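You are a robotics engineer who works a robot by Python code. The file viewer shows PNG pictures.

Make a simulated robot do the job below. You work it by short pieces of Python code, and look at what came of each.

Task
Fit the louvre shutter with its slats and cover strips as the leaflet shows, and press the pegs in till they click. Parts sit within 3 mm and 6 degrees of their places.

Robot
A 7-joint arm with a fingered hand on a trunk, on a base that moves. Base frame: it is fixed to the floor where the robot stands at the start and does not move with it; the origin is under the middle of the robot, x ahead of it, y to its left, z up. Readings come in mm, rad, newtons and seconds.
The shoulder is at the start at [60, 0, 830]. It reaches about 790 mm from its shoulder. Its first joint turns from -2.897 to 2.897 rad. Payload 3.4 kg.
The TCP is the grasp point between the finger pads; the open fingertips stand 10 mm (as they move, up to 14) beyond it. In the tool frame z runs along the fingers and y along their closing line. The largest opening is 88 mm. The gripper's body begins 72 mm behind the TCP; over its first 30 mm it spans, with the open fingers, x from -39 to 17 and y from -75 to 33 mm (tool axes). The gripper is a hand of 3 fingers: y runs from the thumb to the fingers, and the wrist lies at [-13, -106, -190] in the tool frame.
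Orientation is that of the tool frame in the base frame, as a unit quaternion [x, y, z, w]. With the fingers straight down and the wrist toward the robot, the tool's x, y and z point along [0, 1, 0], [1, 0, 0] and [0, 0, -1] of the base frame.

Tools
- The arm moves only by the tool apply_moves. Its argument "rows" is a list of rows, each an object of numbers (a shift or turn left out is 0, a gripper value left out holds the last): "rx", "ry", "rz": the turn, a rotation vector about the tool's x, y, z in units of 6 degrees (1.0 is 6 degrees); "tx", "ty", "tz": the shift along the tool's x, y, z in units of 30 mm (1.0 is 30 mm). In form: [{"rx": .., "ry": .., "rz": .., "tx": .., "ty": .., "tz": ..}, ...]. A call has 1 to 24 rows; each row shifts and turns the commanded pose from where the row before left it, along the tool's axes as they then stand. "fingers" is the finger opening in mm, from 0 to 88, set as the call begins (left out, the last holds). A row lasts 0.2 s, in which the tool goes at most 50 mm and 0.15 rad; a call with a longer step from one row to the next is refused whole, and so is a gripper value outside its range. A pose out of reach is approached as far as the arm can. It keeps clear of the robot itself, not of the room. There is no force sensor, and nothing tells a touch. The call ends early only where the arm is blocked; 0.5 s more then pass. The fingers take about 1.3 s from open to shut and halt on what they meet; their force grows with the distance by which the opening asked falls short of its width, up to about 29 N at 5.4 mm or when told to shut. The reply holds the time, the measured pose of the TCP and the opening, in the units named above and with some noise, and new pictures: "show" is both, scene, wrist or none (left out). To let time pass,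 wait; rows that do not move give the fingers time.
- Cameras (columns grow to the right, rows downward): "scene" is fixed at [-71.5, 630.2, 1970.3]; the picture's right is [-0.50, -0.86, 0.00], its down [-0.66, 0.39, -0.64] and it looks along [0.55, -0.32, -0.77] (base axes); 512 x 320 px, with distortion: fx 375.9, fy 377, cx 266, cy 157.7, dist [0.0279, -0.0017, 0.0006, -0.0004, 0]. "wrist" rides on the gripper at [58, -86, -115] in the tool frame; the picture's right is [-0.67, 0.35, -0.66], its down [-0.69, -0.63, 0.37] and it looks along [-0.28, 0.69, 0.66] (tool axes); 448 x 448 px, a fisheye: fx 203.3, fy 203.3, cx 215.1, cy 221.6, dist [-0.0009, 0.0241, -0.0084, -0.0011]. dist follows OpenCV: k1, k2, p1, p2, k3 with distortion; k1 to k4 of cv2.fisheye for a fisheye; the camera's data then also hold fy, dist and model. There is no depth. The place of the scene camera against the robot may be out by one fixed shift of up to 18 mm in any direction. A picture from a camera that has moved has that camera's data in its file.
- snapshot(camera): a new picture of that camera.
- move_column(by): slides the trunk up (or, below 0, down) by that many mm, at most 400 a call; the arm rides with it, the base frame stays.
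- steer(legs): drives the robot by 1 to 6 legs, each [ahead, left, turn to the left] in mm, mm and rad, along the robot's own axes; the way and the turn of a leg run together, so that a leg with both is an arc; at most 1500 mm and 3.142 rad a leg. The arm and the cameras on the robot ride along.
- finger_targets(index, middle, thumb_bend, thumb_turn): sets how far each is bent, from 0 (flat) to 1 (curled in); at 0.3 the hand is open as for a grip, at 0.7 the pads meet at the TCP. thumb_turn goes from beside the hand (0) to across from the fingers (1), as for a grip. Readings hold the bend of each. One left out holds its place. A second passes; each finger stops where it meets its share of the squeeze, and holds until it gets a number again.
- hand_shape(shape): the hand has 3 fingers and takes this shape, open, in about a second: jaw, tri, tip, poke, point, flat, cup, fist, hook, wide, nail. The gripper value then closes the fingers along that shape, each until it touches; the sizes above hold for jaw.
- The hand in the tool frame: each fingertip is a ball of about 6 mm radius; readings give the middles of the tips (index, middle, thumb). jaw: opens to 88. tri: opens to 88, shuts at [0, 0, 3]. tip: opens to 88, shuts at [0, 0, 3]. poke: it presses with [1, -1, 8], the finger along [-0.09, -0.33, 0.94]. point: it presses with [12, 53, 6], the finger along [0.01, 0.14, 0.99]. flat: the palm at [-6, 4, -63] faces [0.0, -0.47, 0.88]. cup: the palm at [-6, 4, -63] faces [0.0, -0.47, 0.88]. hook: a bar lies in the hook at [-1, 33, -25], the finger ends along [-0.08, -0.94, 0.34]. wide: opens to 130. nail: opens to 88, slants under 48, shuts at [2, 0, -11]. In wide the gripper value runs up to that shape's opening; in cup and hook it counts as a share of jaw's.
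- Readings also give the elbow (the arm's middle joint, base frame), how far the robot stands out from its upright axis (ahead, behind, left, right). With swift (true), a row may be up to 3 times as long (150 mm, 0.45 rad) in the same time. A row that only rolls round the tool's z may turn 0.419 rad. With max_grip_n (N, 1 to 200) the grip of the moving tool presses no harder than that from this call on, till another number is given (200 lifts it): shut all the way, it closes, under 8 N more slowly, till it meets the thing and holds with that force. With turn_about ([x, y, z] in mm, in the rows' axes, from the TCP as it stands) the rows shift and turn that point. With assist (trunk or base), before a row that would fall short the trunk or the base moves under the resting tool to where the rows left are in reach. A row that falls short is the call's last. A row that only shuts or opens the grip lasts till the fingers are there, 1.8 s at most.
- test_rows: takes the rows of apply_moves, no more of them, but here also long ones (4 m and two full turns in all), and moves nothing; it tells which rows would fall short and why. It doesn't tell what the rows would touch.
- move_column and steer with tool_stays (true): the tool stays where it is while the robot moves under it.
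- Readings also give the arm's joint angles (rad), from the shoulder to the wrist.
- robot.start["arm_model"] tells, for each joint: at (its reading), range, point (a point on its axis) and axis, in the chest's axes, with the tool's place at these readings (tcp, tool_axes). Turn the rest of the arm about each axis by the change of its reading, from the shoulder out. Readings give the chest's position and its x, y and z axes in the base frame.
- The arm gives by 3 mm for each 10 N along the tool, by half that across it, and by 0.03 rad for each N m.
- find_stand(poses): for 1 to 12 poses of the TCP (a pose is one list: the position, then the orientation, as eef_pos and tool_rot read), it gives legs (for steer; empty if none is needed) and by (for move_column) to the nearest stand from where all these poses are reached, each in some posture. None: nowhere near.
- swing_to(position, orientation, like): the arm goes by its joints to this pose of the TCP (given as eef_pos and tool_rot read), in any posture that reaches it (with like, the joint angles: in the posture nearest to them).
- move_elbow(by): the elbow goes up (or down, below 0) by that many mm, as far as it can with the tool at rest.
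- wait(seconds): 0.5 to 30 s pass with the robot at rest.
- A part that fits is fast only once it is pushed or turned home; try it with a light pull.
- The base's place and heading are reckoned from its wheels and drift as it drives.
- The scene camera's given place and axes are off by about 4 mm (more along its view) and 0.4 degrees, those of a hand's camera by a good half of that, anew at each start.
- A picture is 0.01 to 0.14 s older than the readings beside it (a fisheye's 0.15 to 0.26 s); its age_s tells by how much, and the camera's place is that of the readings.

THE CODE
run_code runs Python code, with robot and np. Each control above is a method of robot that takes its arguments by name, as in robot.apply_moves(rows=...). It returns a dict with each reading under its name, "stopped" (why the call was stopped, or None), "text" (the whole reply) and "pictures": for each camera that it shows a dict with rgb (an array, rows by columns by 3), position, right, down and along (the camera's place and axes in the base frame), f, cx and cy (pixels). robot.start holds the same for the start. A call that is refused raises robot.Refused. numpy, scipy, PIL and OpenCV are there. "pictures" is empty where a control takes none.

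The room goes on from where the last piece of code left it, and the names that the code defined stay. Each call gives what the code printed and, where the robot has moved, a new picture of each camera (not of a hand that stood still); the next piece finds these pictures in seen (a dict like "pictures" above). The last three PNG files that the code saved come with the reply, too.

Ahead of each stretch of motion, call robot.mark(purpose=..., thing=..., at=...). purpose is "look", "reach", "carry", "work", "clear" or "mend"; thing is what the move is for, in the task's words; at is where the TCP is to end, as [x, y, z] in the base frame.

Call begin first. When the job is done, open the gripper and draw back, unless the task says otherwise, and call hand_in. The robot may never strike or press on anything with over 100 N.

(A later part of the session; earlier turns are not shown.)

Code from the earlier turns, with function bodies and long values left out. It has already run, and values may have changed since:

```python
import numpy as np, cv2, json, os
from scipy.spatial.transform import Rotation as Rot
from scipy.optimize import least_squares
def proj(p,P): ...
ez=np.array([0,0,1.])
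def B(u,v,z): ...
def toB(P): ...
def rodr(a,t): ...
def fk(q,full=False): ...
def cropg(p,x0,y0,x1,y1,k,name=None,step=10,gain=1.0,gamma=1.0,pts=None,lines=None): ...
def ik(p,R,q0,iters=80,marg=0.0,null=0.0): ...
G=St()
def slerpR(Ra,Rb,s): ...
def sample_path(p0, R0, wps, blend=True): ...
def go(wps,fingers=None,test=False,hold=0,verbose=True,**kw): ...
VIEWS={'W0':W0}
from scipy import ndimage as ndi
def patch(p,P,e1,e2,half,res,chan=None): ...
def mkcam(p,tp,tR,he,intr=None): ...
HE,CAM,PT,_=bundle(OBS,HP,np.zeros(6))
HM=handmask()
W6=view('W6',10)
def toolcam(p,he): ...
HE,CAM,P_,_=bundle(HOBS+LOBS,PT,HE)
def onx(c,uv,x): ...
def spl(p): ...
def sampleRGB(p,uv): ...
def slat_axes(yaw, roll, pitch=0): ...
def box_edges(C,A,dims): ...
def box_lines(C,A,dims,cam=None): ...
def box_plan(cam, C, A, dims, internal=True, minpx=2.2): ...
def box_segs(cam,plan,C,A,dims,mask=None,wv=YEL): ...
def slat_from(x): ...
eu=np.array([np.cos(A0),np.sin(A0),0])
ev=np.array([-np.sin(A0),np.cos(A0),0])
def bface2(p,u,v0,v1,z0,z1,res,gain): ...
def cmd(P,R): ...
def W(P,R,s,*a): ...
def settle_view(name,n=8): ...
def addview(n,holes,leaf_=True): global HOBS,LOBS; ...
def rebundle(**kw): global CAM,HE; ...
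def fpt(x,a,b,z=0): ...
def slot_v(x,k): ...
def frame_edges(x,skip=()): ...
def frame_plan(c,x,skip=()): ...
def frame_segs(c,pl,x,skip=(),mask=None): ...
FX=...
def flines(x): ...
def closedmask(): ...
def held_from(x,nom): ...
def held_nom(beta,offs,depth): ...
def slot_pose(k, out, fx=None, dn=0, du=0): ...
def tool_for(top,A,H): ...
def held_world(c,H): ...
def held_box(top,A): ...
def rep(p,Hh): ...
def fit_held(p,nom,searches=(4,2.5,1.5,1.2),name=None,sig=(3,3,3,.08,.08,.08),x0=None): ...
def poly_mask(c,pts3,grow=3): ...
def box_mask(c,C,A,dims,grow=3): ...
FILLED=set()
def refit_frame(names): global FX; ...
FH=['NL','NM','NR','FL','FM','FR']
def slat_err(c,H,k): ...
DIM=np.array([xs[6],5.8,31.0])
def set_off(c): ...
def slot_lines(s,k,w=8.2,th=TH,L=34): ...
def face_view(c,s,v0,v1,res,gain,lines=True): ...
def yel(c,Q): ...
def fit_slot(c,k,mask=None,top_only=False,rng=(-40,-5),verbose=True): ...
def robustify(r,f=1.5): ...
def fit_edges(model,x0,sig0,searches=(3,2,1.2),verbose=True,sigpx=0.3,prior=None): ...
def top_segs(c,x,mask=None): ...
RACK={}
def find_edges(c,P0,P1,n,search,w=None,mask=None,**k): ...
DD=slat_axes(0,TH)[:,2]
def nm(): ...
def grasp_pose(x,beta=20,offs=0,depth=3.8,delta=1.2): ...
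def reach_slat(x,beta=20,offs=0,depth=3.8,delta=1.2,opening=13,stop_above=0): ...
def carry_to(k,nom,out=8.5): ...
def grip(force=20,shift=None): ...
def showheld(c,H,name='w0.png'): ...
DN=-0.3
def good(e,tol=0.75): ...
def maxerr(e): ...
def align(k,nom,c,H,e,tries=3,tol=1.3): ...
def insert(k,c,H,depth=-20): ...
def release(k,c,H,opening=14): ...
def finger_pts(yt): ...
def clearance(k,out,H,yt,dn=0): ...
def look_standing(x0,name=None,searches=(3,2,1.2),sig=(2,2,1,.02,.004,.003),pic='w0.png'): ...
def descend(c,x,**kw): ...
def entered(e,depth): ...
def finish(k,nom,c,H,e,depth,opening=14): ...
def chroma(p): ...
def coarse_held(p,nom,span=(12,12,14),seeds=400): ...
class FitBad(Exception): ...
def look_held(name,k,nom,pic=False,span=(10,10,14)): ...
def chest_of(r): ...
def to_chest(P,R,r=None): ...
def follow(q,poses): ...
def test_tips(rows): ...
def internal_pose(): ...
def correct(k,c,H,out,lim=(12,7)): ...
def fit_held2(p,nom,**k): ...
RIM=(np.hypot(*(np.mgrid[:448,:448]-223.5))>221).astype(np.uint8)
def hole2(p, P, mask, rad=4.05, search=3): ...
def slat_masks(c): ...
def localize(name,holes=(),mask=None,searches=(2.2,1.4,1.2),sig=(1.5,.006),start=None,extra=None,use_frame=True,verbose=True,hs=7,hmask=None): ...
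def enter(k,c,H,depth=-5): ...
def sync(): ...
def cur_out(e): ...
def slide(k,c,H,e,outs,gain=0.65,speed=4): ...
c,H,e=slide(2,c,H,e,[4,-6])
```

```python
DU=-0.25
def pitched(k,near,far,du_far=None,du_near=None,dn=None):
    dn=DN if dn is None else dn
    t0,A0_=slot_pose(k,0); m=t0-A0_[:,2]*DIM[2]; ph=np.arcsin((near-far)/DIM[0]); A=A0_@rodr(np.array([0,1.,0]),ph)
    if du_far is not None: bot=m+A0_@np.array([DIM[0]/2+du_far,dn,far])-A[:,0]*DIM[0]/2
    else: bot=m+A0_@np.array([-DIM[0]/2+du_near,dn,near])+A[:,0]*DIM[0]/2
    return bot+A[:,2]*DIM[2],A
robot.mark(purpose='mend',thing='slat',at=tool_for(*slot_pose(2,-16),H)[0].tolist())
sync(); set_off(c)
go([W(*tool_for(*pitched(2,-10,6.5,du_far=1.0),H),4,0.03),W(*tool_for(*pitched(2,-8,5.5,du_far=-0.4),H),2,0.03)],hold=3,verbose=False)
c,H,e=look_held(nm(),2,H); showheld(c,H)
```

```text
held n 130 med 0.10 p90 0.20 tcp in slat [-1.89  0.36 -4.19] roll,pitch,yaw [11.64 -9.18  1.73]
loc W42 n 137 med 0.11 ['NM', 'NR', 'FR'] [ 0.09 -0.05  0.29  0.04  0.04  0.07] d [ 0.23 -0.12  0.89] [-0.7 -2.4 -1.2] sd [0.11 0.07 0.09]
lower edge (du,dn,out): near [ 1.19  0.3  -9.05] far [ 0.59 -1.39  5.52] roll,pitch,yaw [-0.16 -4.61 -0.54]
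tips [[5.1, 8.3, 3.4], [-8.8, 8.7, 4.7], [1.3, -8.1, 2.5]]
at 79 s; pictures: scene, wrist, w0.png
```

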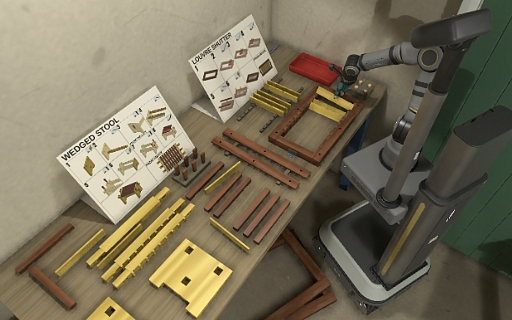

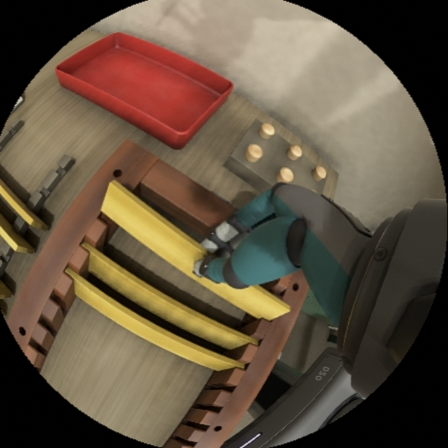

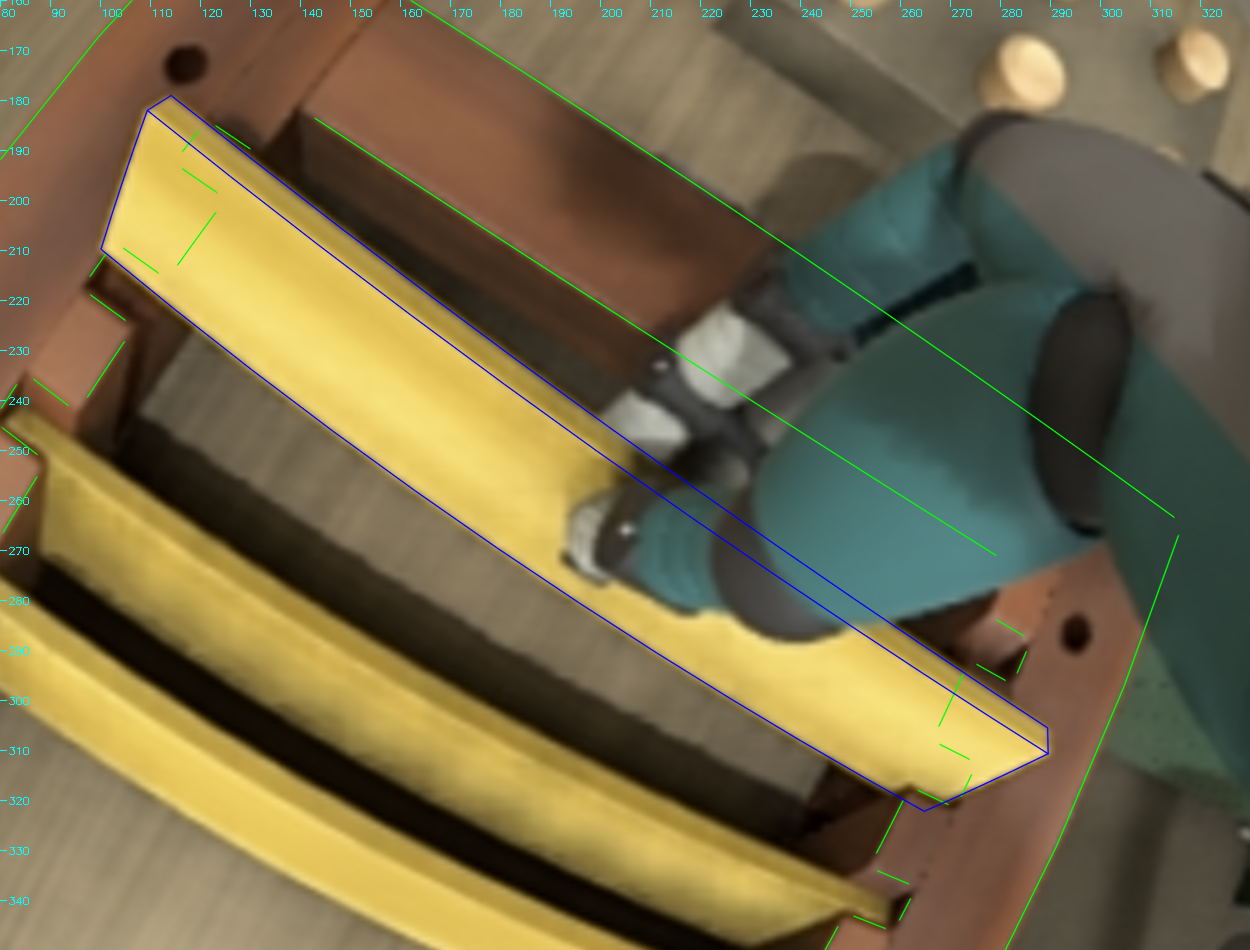

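```python
sync(); set_off(c)
go([W(*tool_for(*pitched(2,-9,5.5,du_far=-1.0,dn=0),H),2,0.01),W(*tool_for(*pitched(2,-9,-2,du_far=-0.8,dn=-0.1),H),2,0.014),W(*tool_for(*pitched(2,-10,-9,du_far=-0.4),H),3,0.02)],hold=3,verbose=False)
c,H,e=look_held(nm(),2,H); showheld(c,H)
```

```text
held n 127 med 0.09 p90 0.20 tcp in slat [-2.38  0.48 -4.21] roll,pitch,yaw [13.97 -8.95  1.86]
loc W43 n 144 med 0.20 ['NM', 'NR', 'FR'] [ 0.12 -0.06  0.33  0.07  0.01  0.03] d [-0.37  0.16  1.14] [-1.6 -2.1  0.7] sd [0.1  0.06 0.09]
lower edge (du,dn,out): near [  0.31   0.59 -10.16] far [ 0.31  0.32 -8.94] roll,pitch,yaw [ 2.39 -0.39 -0.08]
tips [[5.1, 8.3, 3.4], [-8.8, 8.7, 4.7], [1.3, -8.1, 2.5]]
at 81 s; pictures: scene, wrist, w0.png
```

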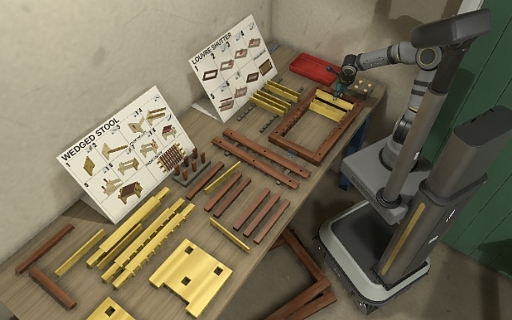

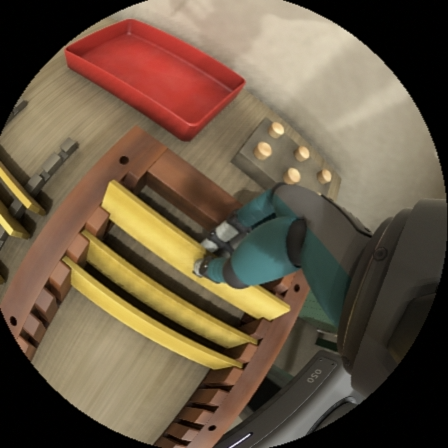

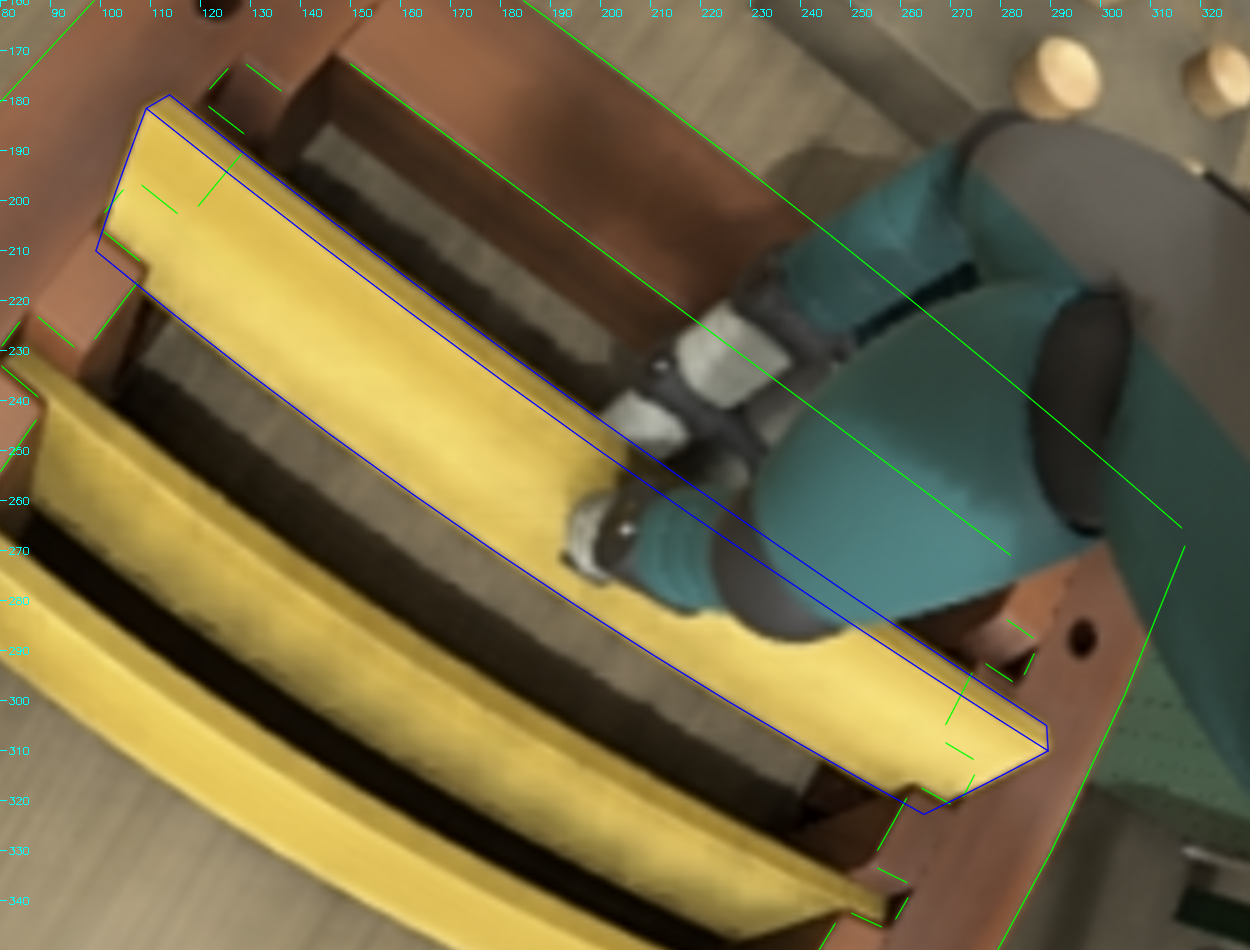

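```python
print([(o,round(clearance(2,o,H,8.5),1),round(clearance(2,o,H,13),1)) for o in(-15,-18,-20)])
robot.mark(purpose='carry',thing='slat',at=tool_for(*slot_pose(2,-18),H)[0].tolist())
c,H,e=slide(2,c,H,e,[-12,-18],gain=0.5)
if entered(e,-18):
    c,x=release(2,c,H); print(G.last['shape'],G.last['fingertips'])
else: showheld(c,H)
```

```text
[(-15, np.float64(9.5), np.float64(6.7)), (-18, np.float64(8.9), np.float64(6.2)), (-20, np.float64(8.4), np.float64(5.9))]
held n 123 med 0.09 p90 0.20 tcp in slat [-2.67  0.18 -4.37] roll,pitch,yaw [13.53 -8.3   1.67]
loc W44 n 151 med 0.20 ['NM', 'NR', 'FR'] [ 0.19 -0.05  0.4   0.03  0.06  0.03] d [-0.51  0.28  0.75] [-0.8 -2.6  0.8] sd [0.08 0.06 0.08]
lower edge (du,dn,out): near [ -0.75   0.24 -16.19] far [ -0.76   0.13 -18.65] roll,pitch,yaw [ 0.9   0.78 -0.04]
tips [[5.1, 8.3, 3.4], [-8.8, 8.7, 4.7], [1.3, -8.1, 2.5]]
loc W45 n 139 med 0.19 ['NM', 'FR'] [0.12 0.01 0.02 0.02] d [-0.57  0.42  0.5 ] [ 1.2 -3.2  0.7] sd [0.11 0.07 0.09]
slot 2 n 57 med 0.40 out near -35.3 far -34.3 dn 0.04
jaw [[5.2, 12.5, 3.7], [-9.1, 12.0, 4.5], [0.3, -13.8, 1.5]]
at 84 s; pictures: scene, wrist, w0.png
```

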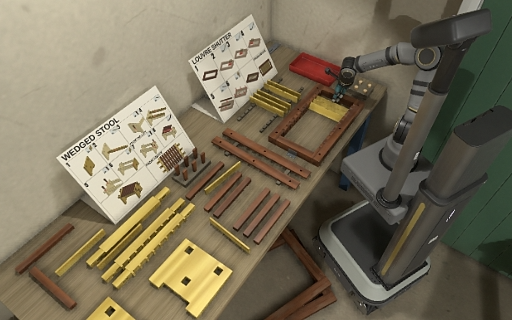

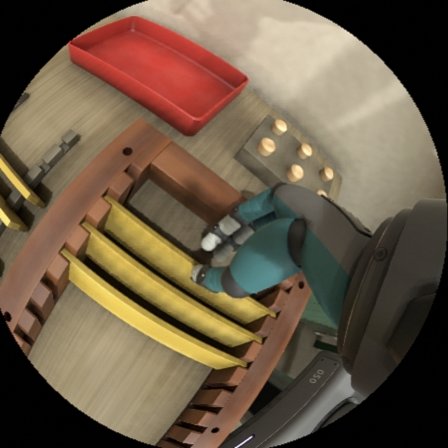

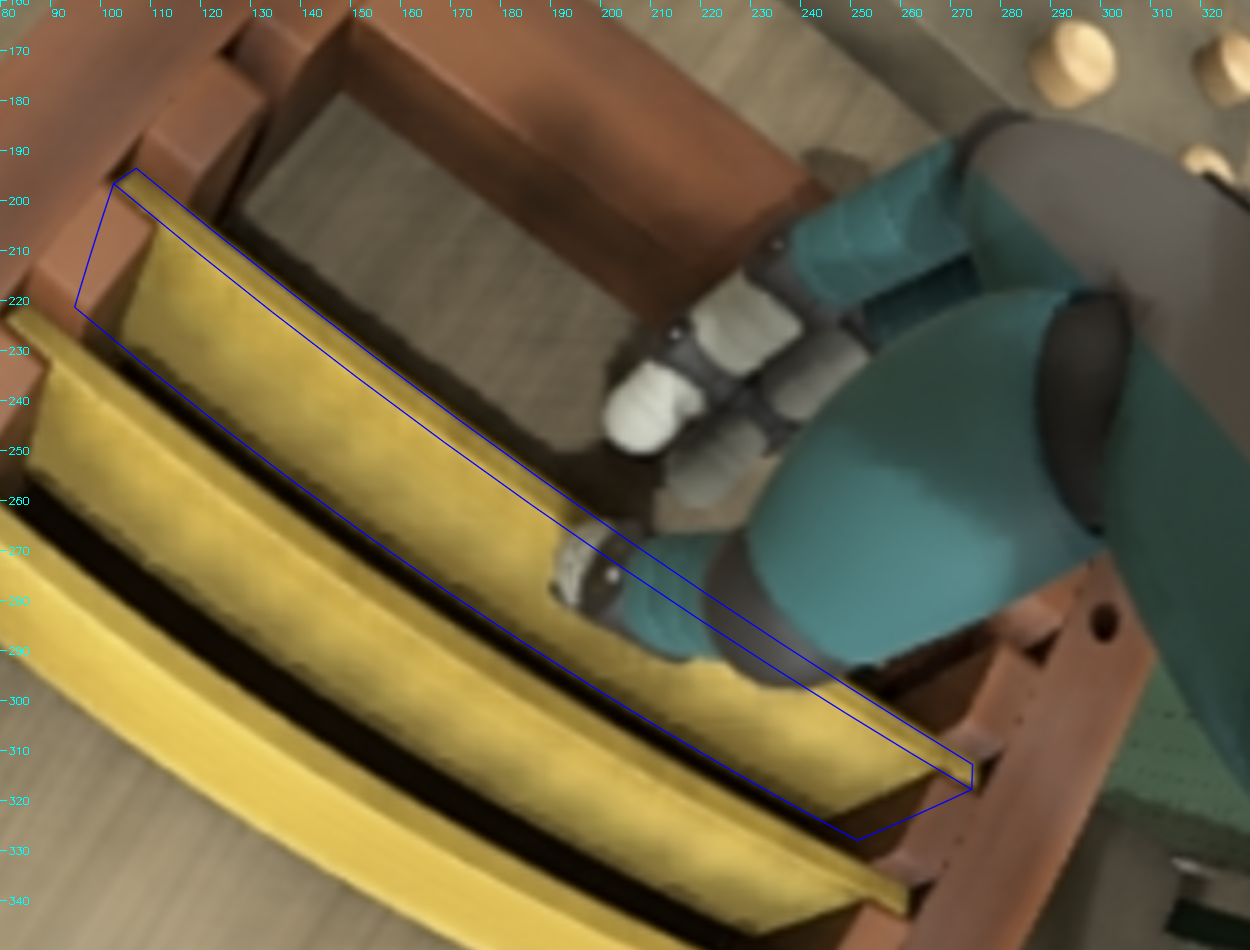

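```python
sync()
P,R=grasp_pose(RACK[9],beta=6,offs=26,depth=4.2,delta=0.5)
q0=np.array(G.last['joint angles']); print(q0)
p0,R0=G.cp.copy(),G.cR.copy(); p1=p0+22*DD; p2=p1+(P-p1)*0.12; p2[2]=882; p3=P+50*ez-(P-p1)*[.08,.08,0]
wp=[(p1,R0,14),(p2,slerpR(R0,R,0.12),30),(p3,R,45),(P,R,24)]
go(wp,test=True)
for q_,e_ in follow(q0,sample_path(p0,R0,wp)): print(q_.round(2),round(e_,2),toB(fk(q_,True)[2][3]+[412.5,-306,980]).round(0))
qa,_=ik(*to_chest(p1+45*ez,R0),q0); qb,eb=ik(*to_chest(P+80*ez,R),[2.19,-1.2,1.97,1.0,0.53,0.86,1.48]); print(qa.round(2),qb.round(2),eb)
c0,Rc=chest_of(G.last)
for s in np.linspace(0,1,9):
    p_,R_,pts,_=fk(qa+s*(qb-qa),True); print(toB(c0+Rc@p_).round(0),'elbow',toB(c0+Rc@pts[3]).round(0),'wrist',toB(c0+Rc@pts[5]).round(0))
```

```text
[ 1.047  0.44   1.26   2.122  2.253 -0.855 -1.162]
9 every row is in reach
fingertips at the last pose, as now bent (base frame): [[1041.0, -166.0, 831.0], [1029.0, -171.0, 828.0], [1026.0, -143.0, 831.0]]
[ 1.1   0.43  1.3   2.11  2.29 -0.87 -1.21] 0.0 [ 343. -588. 1214.]
[ 1.08  0.43  1.3   2.05  2.3  -0.92 -1.23] 0.0 [ 346. -587. 1214.]
[ 0.9   0.46  1.23  1.94  2.25 -1.02 -1.17] 0.0 [ 367. -588. 1208.]
[ 0.61  0.57  1.08  1.77  2.12 -1.16 -1.08] 0.0 [ 410. -591. 1191.]
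[ 0.36  0.7   0.97  1.56  2.   -1.29 -1.04] 0.0 [ 454. -583. 1167.]
[ 0.14  0.85  0.89  1.3   1.9  -1.42 -1.07] 0.0 [ 496. -563. 1137.]
[-0.04  0.99  0.82  1.04  1.82 -1.5  -1.13] 0.0 [ 527. -538. 1105.]
[-0.06  1.04  0.8   1.    1.8  -1.48 -1.12] 0.0 [ 535. -534. 1090.]
[-0.1   1.11  0.78  0.95  1.78 -1.46 -1.11] 0.0 [ 543. -530. 1075.]
[ 1.28  0.34  1.48  2.03  2.46 -0.97 -1.37] [ 2.26 -1.16  1.95  0.82  0.42  1.33  1.37] 5.617569222411466e-05
[ 663. -628.  905.] elbow [ 326. -568. 1225.] wrist [ 617. -600. 1116.]
[ 747. -706. 1030.] elbow [ 327. -522. 1238.] wrist [ 623. -603. 1176.]
[ 805. -707. 1167.] elbow [ 340. -478. 1241.] wrist [ 632. -589. 1226.]
[ 852. -643. 1256.] elbow [ 364. -439. 1234.] wrist [ 650. -561. 1260.]
[ 895. -558. 1265.] elbow [ 396. -407. 1217.] wrist [ 679. -527. 1273.]
[ 927. -496. 1202.] elbow [ 433. -387. 1192.] wrist [ 718. -494. 1262.]
[ 937. -482. 1099.] elbow [ 472. -378. 1159.] wrist [ 763. -470. 1228.]
[ 919. -512.  994.] elbow [ 508. -382. 1119.] wrist [ 806. -459. 1173.]
[ 875. -567.  913.] elbow [ 538. -397. 1074.] wrist [ 843. -461. 1101.]
at 84 s; pictures: scene, wrist
```

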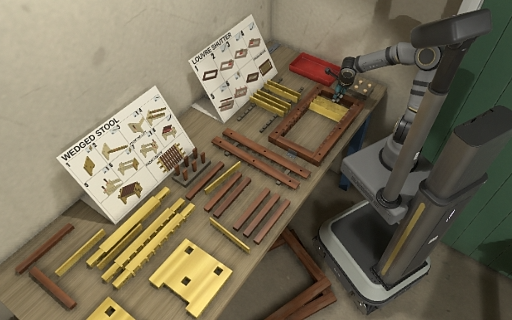

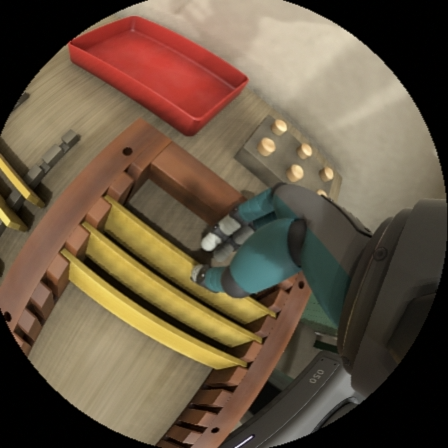

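```python
def rolled(H,deg):
    Rm=rodr(H[1][:,0],np.radians(deg)); piv=np.array([0,0,3.]); return piv+Rm@(H[0]-piv),Rm@H[1]
Hn=held_nom(6,26,4.5)
for g in (0,10,18): print(g,[(o,round(clearance(1,o,rolled(Hn,g),8.5),1),round(clearance(1,o,rolled(Hn,g),12),1)) for o in(-6,-9,-12,-15)])
def reach_slat(x,beta=20,offs=0,depth=3.8,delta=1.2,opening=14,stop_above=0):
    P,R=grasp_pose(x,beta,offs,depth,delta)
    robot.mark(purpose='reach',thing='slat',at=P.tolist())
    sync(); G.off=B(0.3,0,0.3); G.offR=np.eye(3)
    p0,R0=G.cp.copy(),G.cR.copy(); p1=p0+20*DD+4*ez; p2=p1+(P-p1)*0.12; p2[2]=882; p3=P+50*ez-(P-p1)*[.08,.08,0]
    wp=[(p1,R0,14),(p2,slerpR(R0,R,0.12),30),(p3,R,45),W(P+22*ez,R,22)]
    if not stop_above: wp.append(W(P,R,12))
    kw={} if abs(G.last['width']-opening)<2.5 else dict(fingers=opening)
    r=go(wp,hold=3,max_grip_n=10,**kw); return P,R
P,R=reach_slat(RACK[9],beta=6,offs=26,depth=4.8,delta=0.5,stop_above=1)
def look_rack(x0,pic='w0.png'):
    name=nm(); c=settle_view(name)
    f=lambda x:np.r_[x,0]
    def model(x):
        C,A,dm=slat_from(np.r_[x,0,0,DIM]); pl=[p for p in box_plan(c,*slat_from(np.r_[x0[:4],0,0,DIM]),internal=False) if not (box_edges(C,A,dm)[p[0]][2]==0 and box_edges(C,A,dm)[p[0]][4]==(2,-1))]
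        return box_segs(c,pl,C,A,dm,wv=None)
    x,sd=fit_edges(model,x0[:4],(1.5,1.5,0.7,.006),searches=(2.5,1.5,1.2)); print('shift',(x-x0[:4]).round(3))
    if pic: cropg(c,60,130,340,380,4.4,pic,lines=box_lines(*slat_from(np.r_[x,0,0,DIM]),c))
    return c,x
c,x=look_rack(RACK[9])
```

```text
0 [(-6, np.float64(2.2), np.float64(0.6)), (-9, np.float64(-0.2), np.float64(-1.8)), (-12, np.float64(-2.7), np.float64(-4.3)), (-15, np.float64(-5.1), np.float64(-6.7))]
10 [(-6, np.float64(3.9), np.float64(2.4)), (-9, np.float64(1.4), np.float64(-0.1)), (-12, np.float64(-0.8), np.float64(-2.5)), (-15, np.float64(-2.9), np.float64(-4.7))]
18 [(-6, np.float64(4.9), np.float64(3.9)), (-9, np.float64(2.5), np.float64(1.5)), (-12, np.float64(0.2), np.float64(-1.0)), (-15, np.float64(-1.6), np.float64(-3.5))]
t=86.1 pos=[1031.5 -157.2  854.7] B=[ 874.9 -568.5  854.7] w=14.8 q=[-0.098, 1.08, 0.799, 0.925, 1.792, -1.499, -1.147] elbow=[712.8, -259.9, 1083.7] stop=None err [ 0.1 -1.4  0.5] [-0.004  0.001 -0.002]
n 52 med|r| 0.10 x [ 901.875 -565.998  837.29     0.002] sd [0.375 0.416 0.651 0.001]
shift [0.788 0.638 0.036 0.002]
at 86 s; pictures: scene, wrist, w0.png
```

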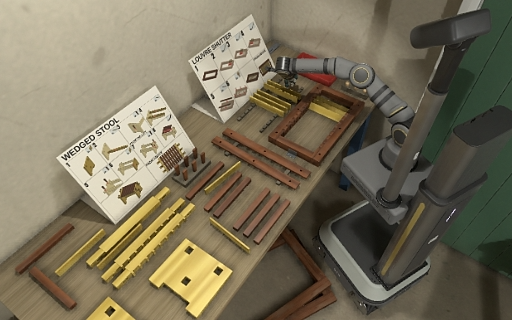

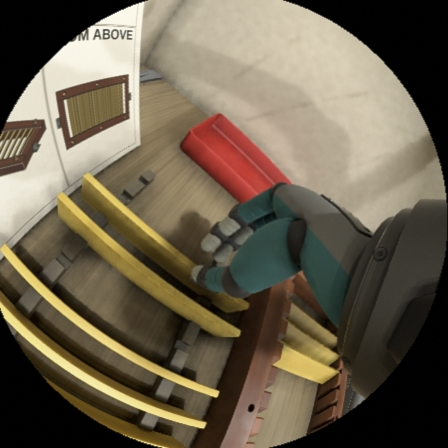

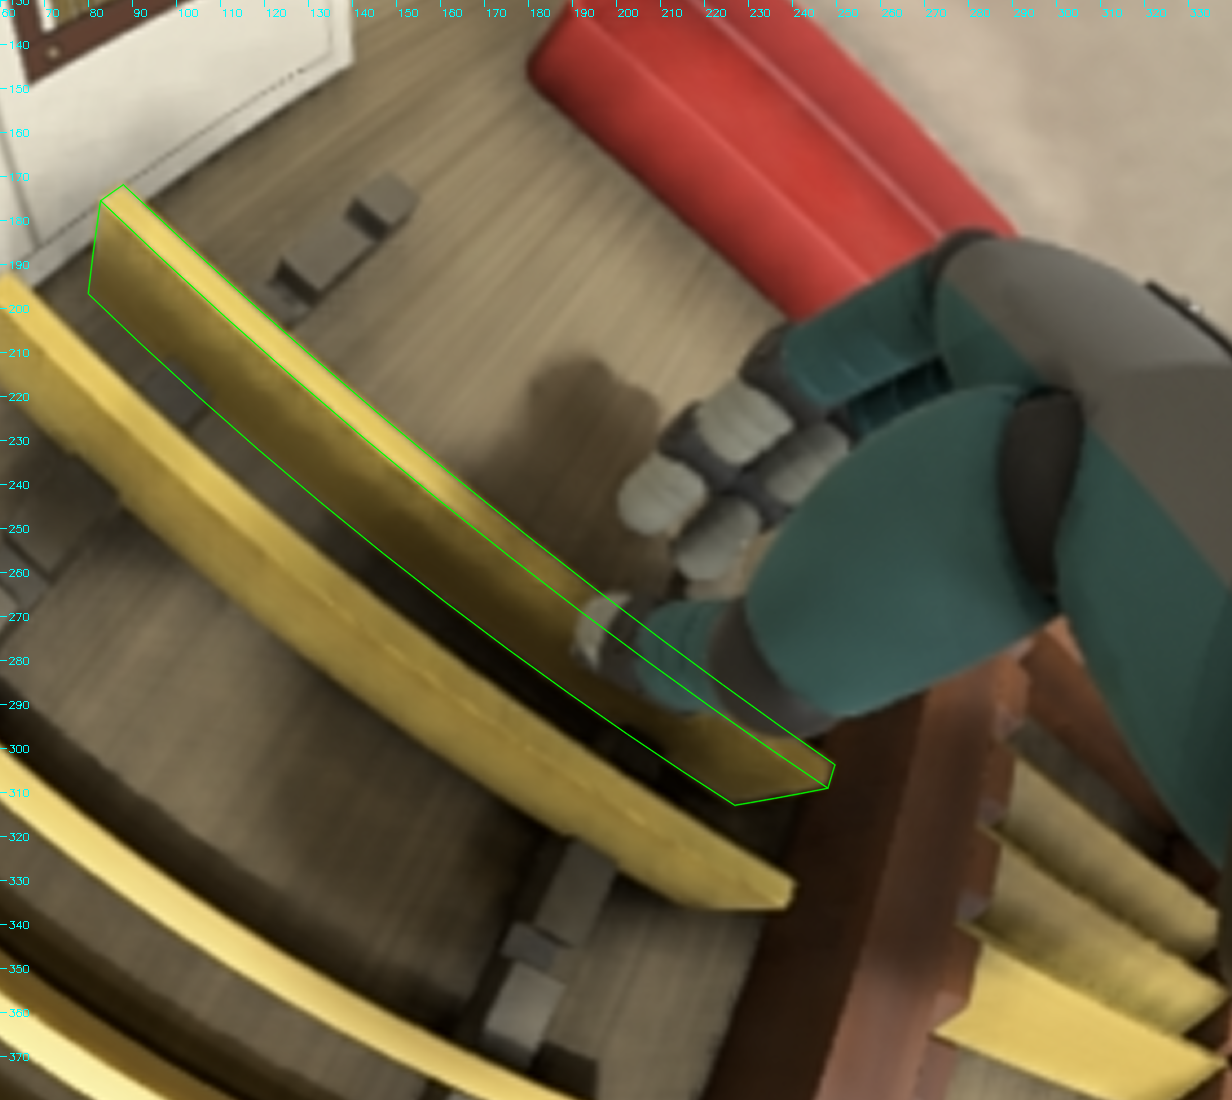

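```python
ct=toolcam(W6,HE)
for b,o in ((6,26),(6,12),(8,8),(8,0),(10,0),(20,25),(20,0)):
    top,A=held_nom(b,o,4.8); Q=[top-A[:,0]*DIM[0]/2,top-A[:,0]*DIM[0]/2-A[:,2]*31+A[:,1]*3]
    P,R=grasp_pose(RACK[9],b,o,4.8,0); print(b,o,proj(ct,Q).round(0).tolist(),[follow(np.array(G.last['joint angles']),[(P+h*ez,R)])[0][0][3].round(2) for h in (0,50)],round(clearance(1,-11,rolled((top,A),15),8.5),1))
```

```text
6 26 [[268.0, 300.0], [242.0, 308.0]] [np.float64(0.95), np.float64(0.88)] 0.4
6 12 [[277.0, 307.0], [252.0, 315.0]] [np.float64(0.79), np.float64(0.71)] 0.4
8 8 [[282.0, 308.0], [257.0, 316.0]] [np.float64(0.82), np.float64(0.75)] 0.1
8 0 [[288.0, 312.0], [263.0, 320.0]] [np.float64(0.71), np.float64(0.62)] 0.1
10 0 [[290.0, 311.0], [265.0, 320.0]] [np.float64(0.8), np.float64(0.73)] -0.1
20 25 [[281.0, 295.0], [259.0, 308.0]] [np.float64(1.31), np.float64(1.27)] -1.4
20 0 [[303.0, 306.0], [280.0, 318.0]] [np.float64(1.12), np.float64(1.08)] -1.4
at 86 s; pictures: none, as the robot has not moved
```

```python
def descend(c,x,**kw):
    set_off(c); P,R=grasp_pose(x,**kw); robot.mark(purpose='reach',thing='slat',at=P.tolist()); go([W(P+14*ez,R,16),W(P,R,10)],verbose=False); return P,R
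def grip2(f=0.672,t=0.76):
    r=robot.finger_targets(index=f,middle=f,thumb_bend=t); G.last=r; G.log.append(r); print('grip',r['t'],r['bend'],r['fingertips']); return r
def carry_to(k,nom,near=13,far=22):
    Ph,Rh=tool_for(*pitched(k,near,far,du_near=2.5),nom)
    robot.mark(purpose='carry',thing='slat',at=tool_for(*slot_pose(k,-15),nom)[0].tolist())
    p0,R0=G.cp.copy(),G.cR.copy(); G.off=B(0,-0.3,0.5); G.offR=np.eye(3)
    p1=p0+10*ez; p2=p0+48*ez; via=Ph+16*DD+3*ez
    return go([(p1,R0,10),(p2,R0,24),W(via,Rh,45),W(Ph,Rh,12)],hold=3)
descend(c,x,beta=8,offs=0,depth=5,delta=0)
grip2()
NOM8=held_nom(8,0,5); G.ref=NOM8
n=nm(); c=settle_view(n); H=fit_held2(VIEWS[n],NOM8,gate=False,name='w1.png')
r=carry_to(1,NOM8)
c,H,e=look_held(nm(),1,NOM8); print(G.last['bend']); showheld(c,H)
```

```text
grip 88.7 [0.64, 0.65, 0.74, 1.0] [[6.4, 10.8, 4.0], [-8.9, 10.7, 3.0], [0.5, -2.8, 1.2]]
held n 113 med 0.10 p90 0.30 tcp in slat [-1.23  4.78 -6.28] roll,pitch,yaw [10.16  0.35 -0.55]
t=91.4 pos=[ 881.2 -327.7  869.1] B=[ 667.7 -661.9  869.1] w=0.2 q=[1.208, 0.667, 1.325, 1.897, 2.388, -1.016, -1.489] elbow=[563.8, -452.4, 1178.4] stop=None err [-0.5  0.9 -1.1] [ 0.002  0.002 -0.003]
held n 128 med 0.10 p90 0.20 tcp in slat [-1.27  3.72 -7.2 ] roll,pitch,yaw [13.56  2.54 -4.19]
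loc W48 n 125 med 0.18 ['NM', 'FR'] [0.07 0.   0.02 0.06] d [ 0.29 -0.47 -0.09] [-1.7 -1.3  1.4] sd [0.17 0.1  0.2 ]
lower edge (du,dn,out): near [ 2.24  7.13 18.33] far [ 1.82 -5.19 17.7 ] roll,pitch,yaw [13.61 -0.27 -3.9 ]
tips [[6.4, 10.8, 4.0], [-9.1, 9.6, 3.6], [1.8, -2.7, 1.4]]
[0.64, 0.67, 0.74, 1.0]
at 91 s; pictures: scene, wrist, w1.png, w0.png
```

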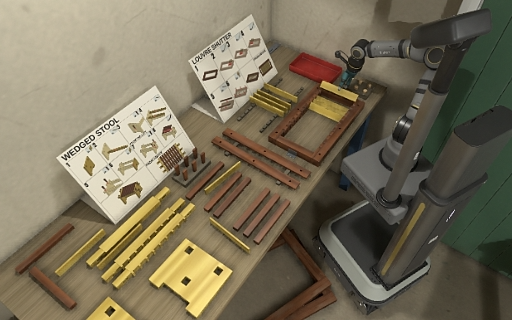

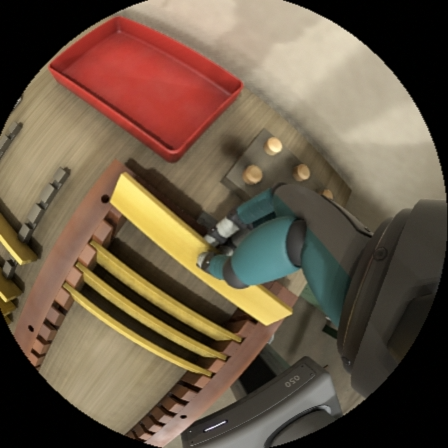

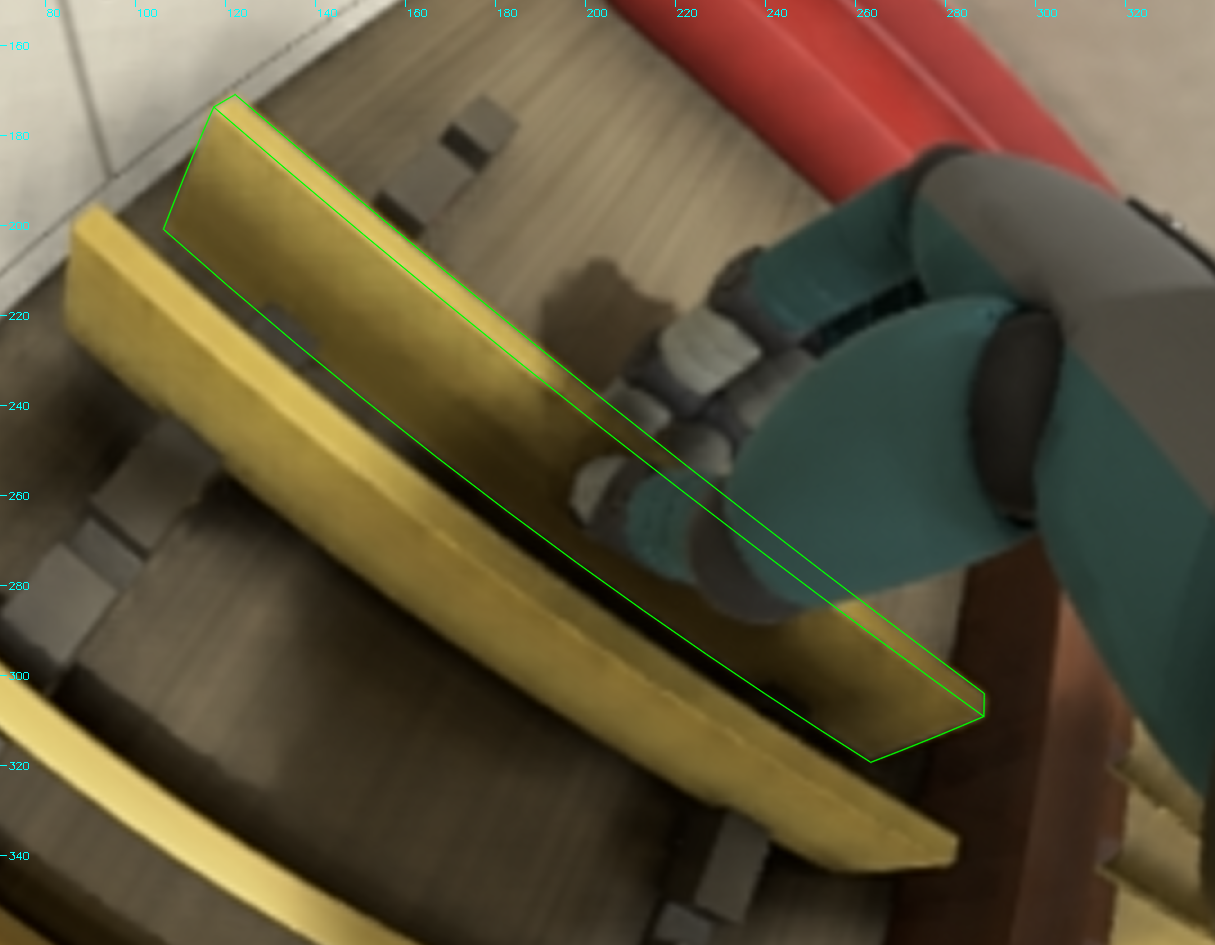

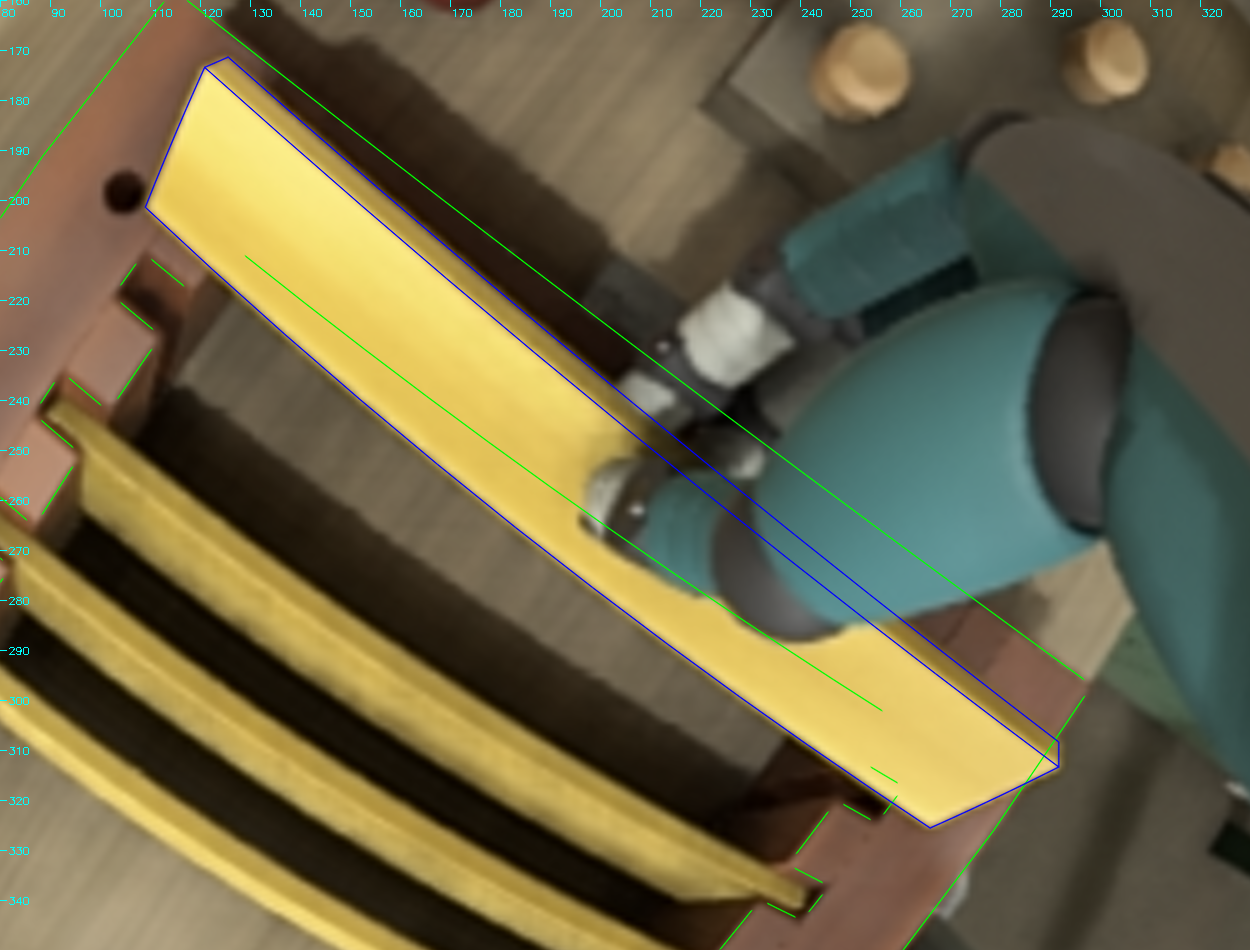

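```python
def lineup(k,c,H,near=8,far=18,lim=(16,18)):
    sync(); set_off(c); P,R=tool_for(*pitched(k,near,far,du_near=2.5),H)
    a=np.degrees(np.linalg.norm(Rot.from_matrix(R@c['tR2'].T).as_rotvec()))
    if np.linalg.norm(P-c['tp2'])>lim[0] or a>lim[1]: raise FitBad('correction too large: %.1f mm %.1f deg'%(np.linalg.norm(P-c['tp2']),a))
    go([W(P+4*DD,R,6,0.07),W(P,R,4)],hold=3,verbose=False)
    return look_held(nm(),k,H)
c,H,e=lineup(1,c,H); print(G.last['bend'],G.last['joint angles']); showheld(c,H)
print([(o,round(clearance(1,o,H,10.5),1),round(clearance(1,o,H,13),1)) for o in(-6,-9,-12,-15)])
```

```text
held n 128 med 0.08 p90 0.11 tcp in slat [-1.48  3.81 -7.2 ] roll,pitch,yaw [13.82  2.83 -4.45]
loc W49 n 109 med 0.24 [] [] d [ 0.62 -0.46  0.35] [ 5.4 -4.2  2.1] sd [0.22 0.18 0.23]
lower edge (du,dn,out): near [ 3.86 -0.66  9.28] far [ 3.58 -0.71 19.32] roll,pitch,yaw [ 0.75 -3.17  0.  ]
tips [[6.4, 10.8, 4.0], [-9.1, 9.6, 3.6], [1.8, -2.7, 1.4]]
[0.64, 0.67, 0.74, 1.0] [1.255, 0.454, 1.372, 2.091, 2.248, -0.805, -1.311]
[(-6, np.float64(2.3), np.float64(1.4)), (-9, np.float64(0.3), np.float64(-1.0)), (-12, np.float64(-1.8), np.float64(-3.1)), (-15, np.float64(-3.9), np.float64(-5.1))]
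at 93 s; pictures: scene, wrist, w0.png
```

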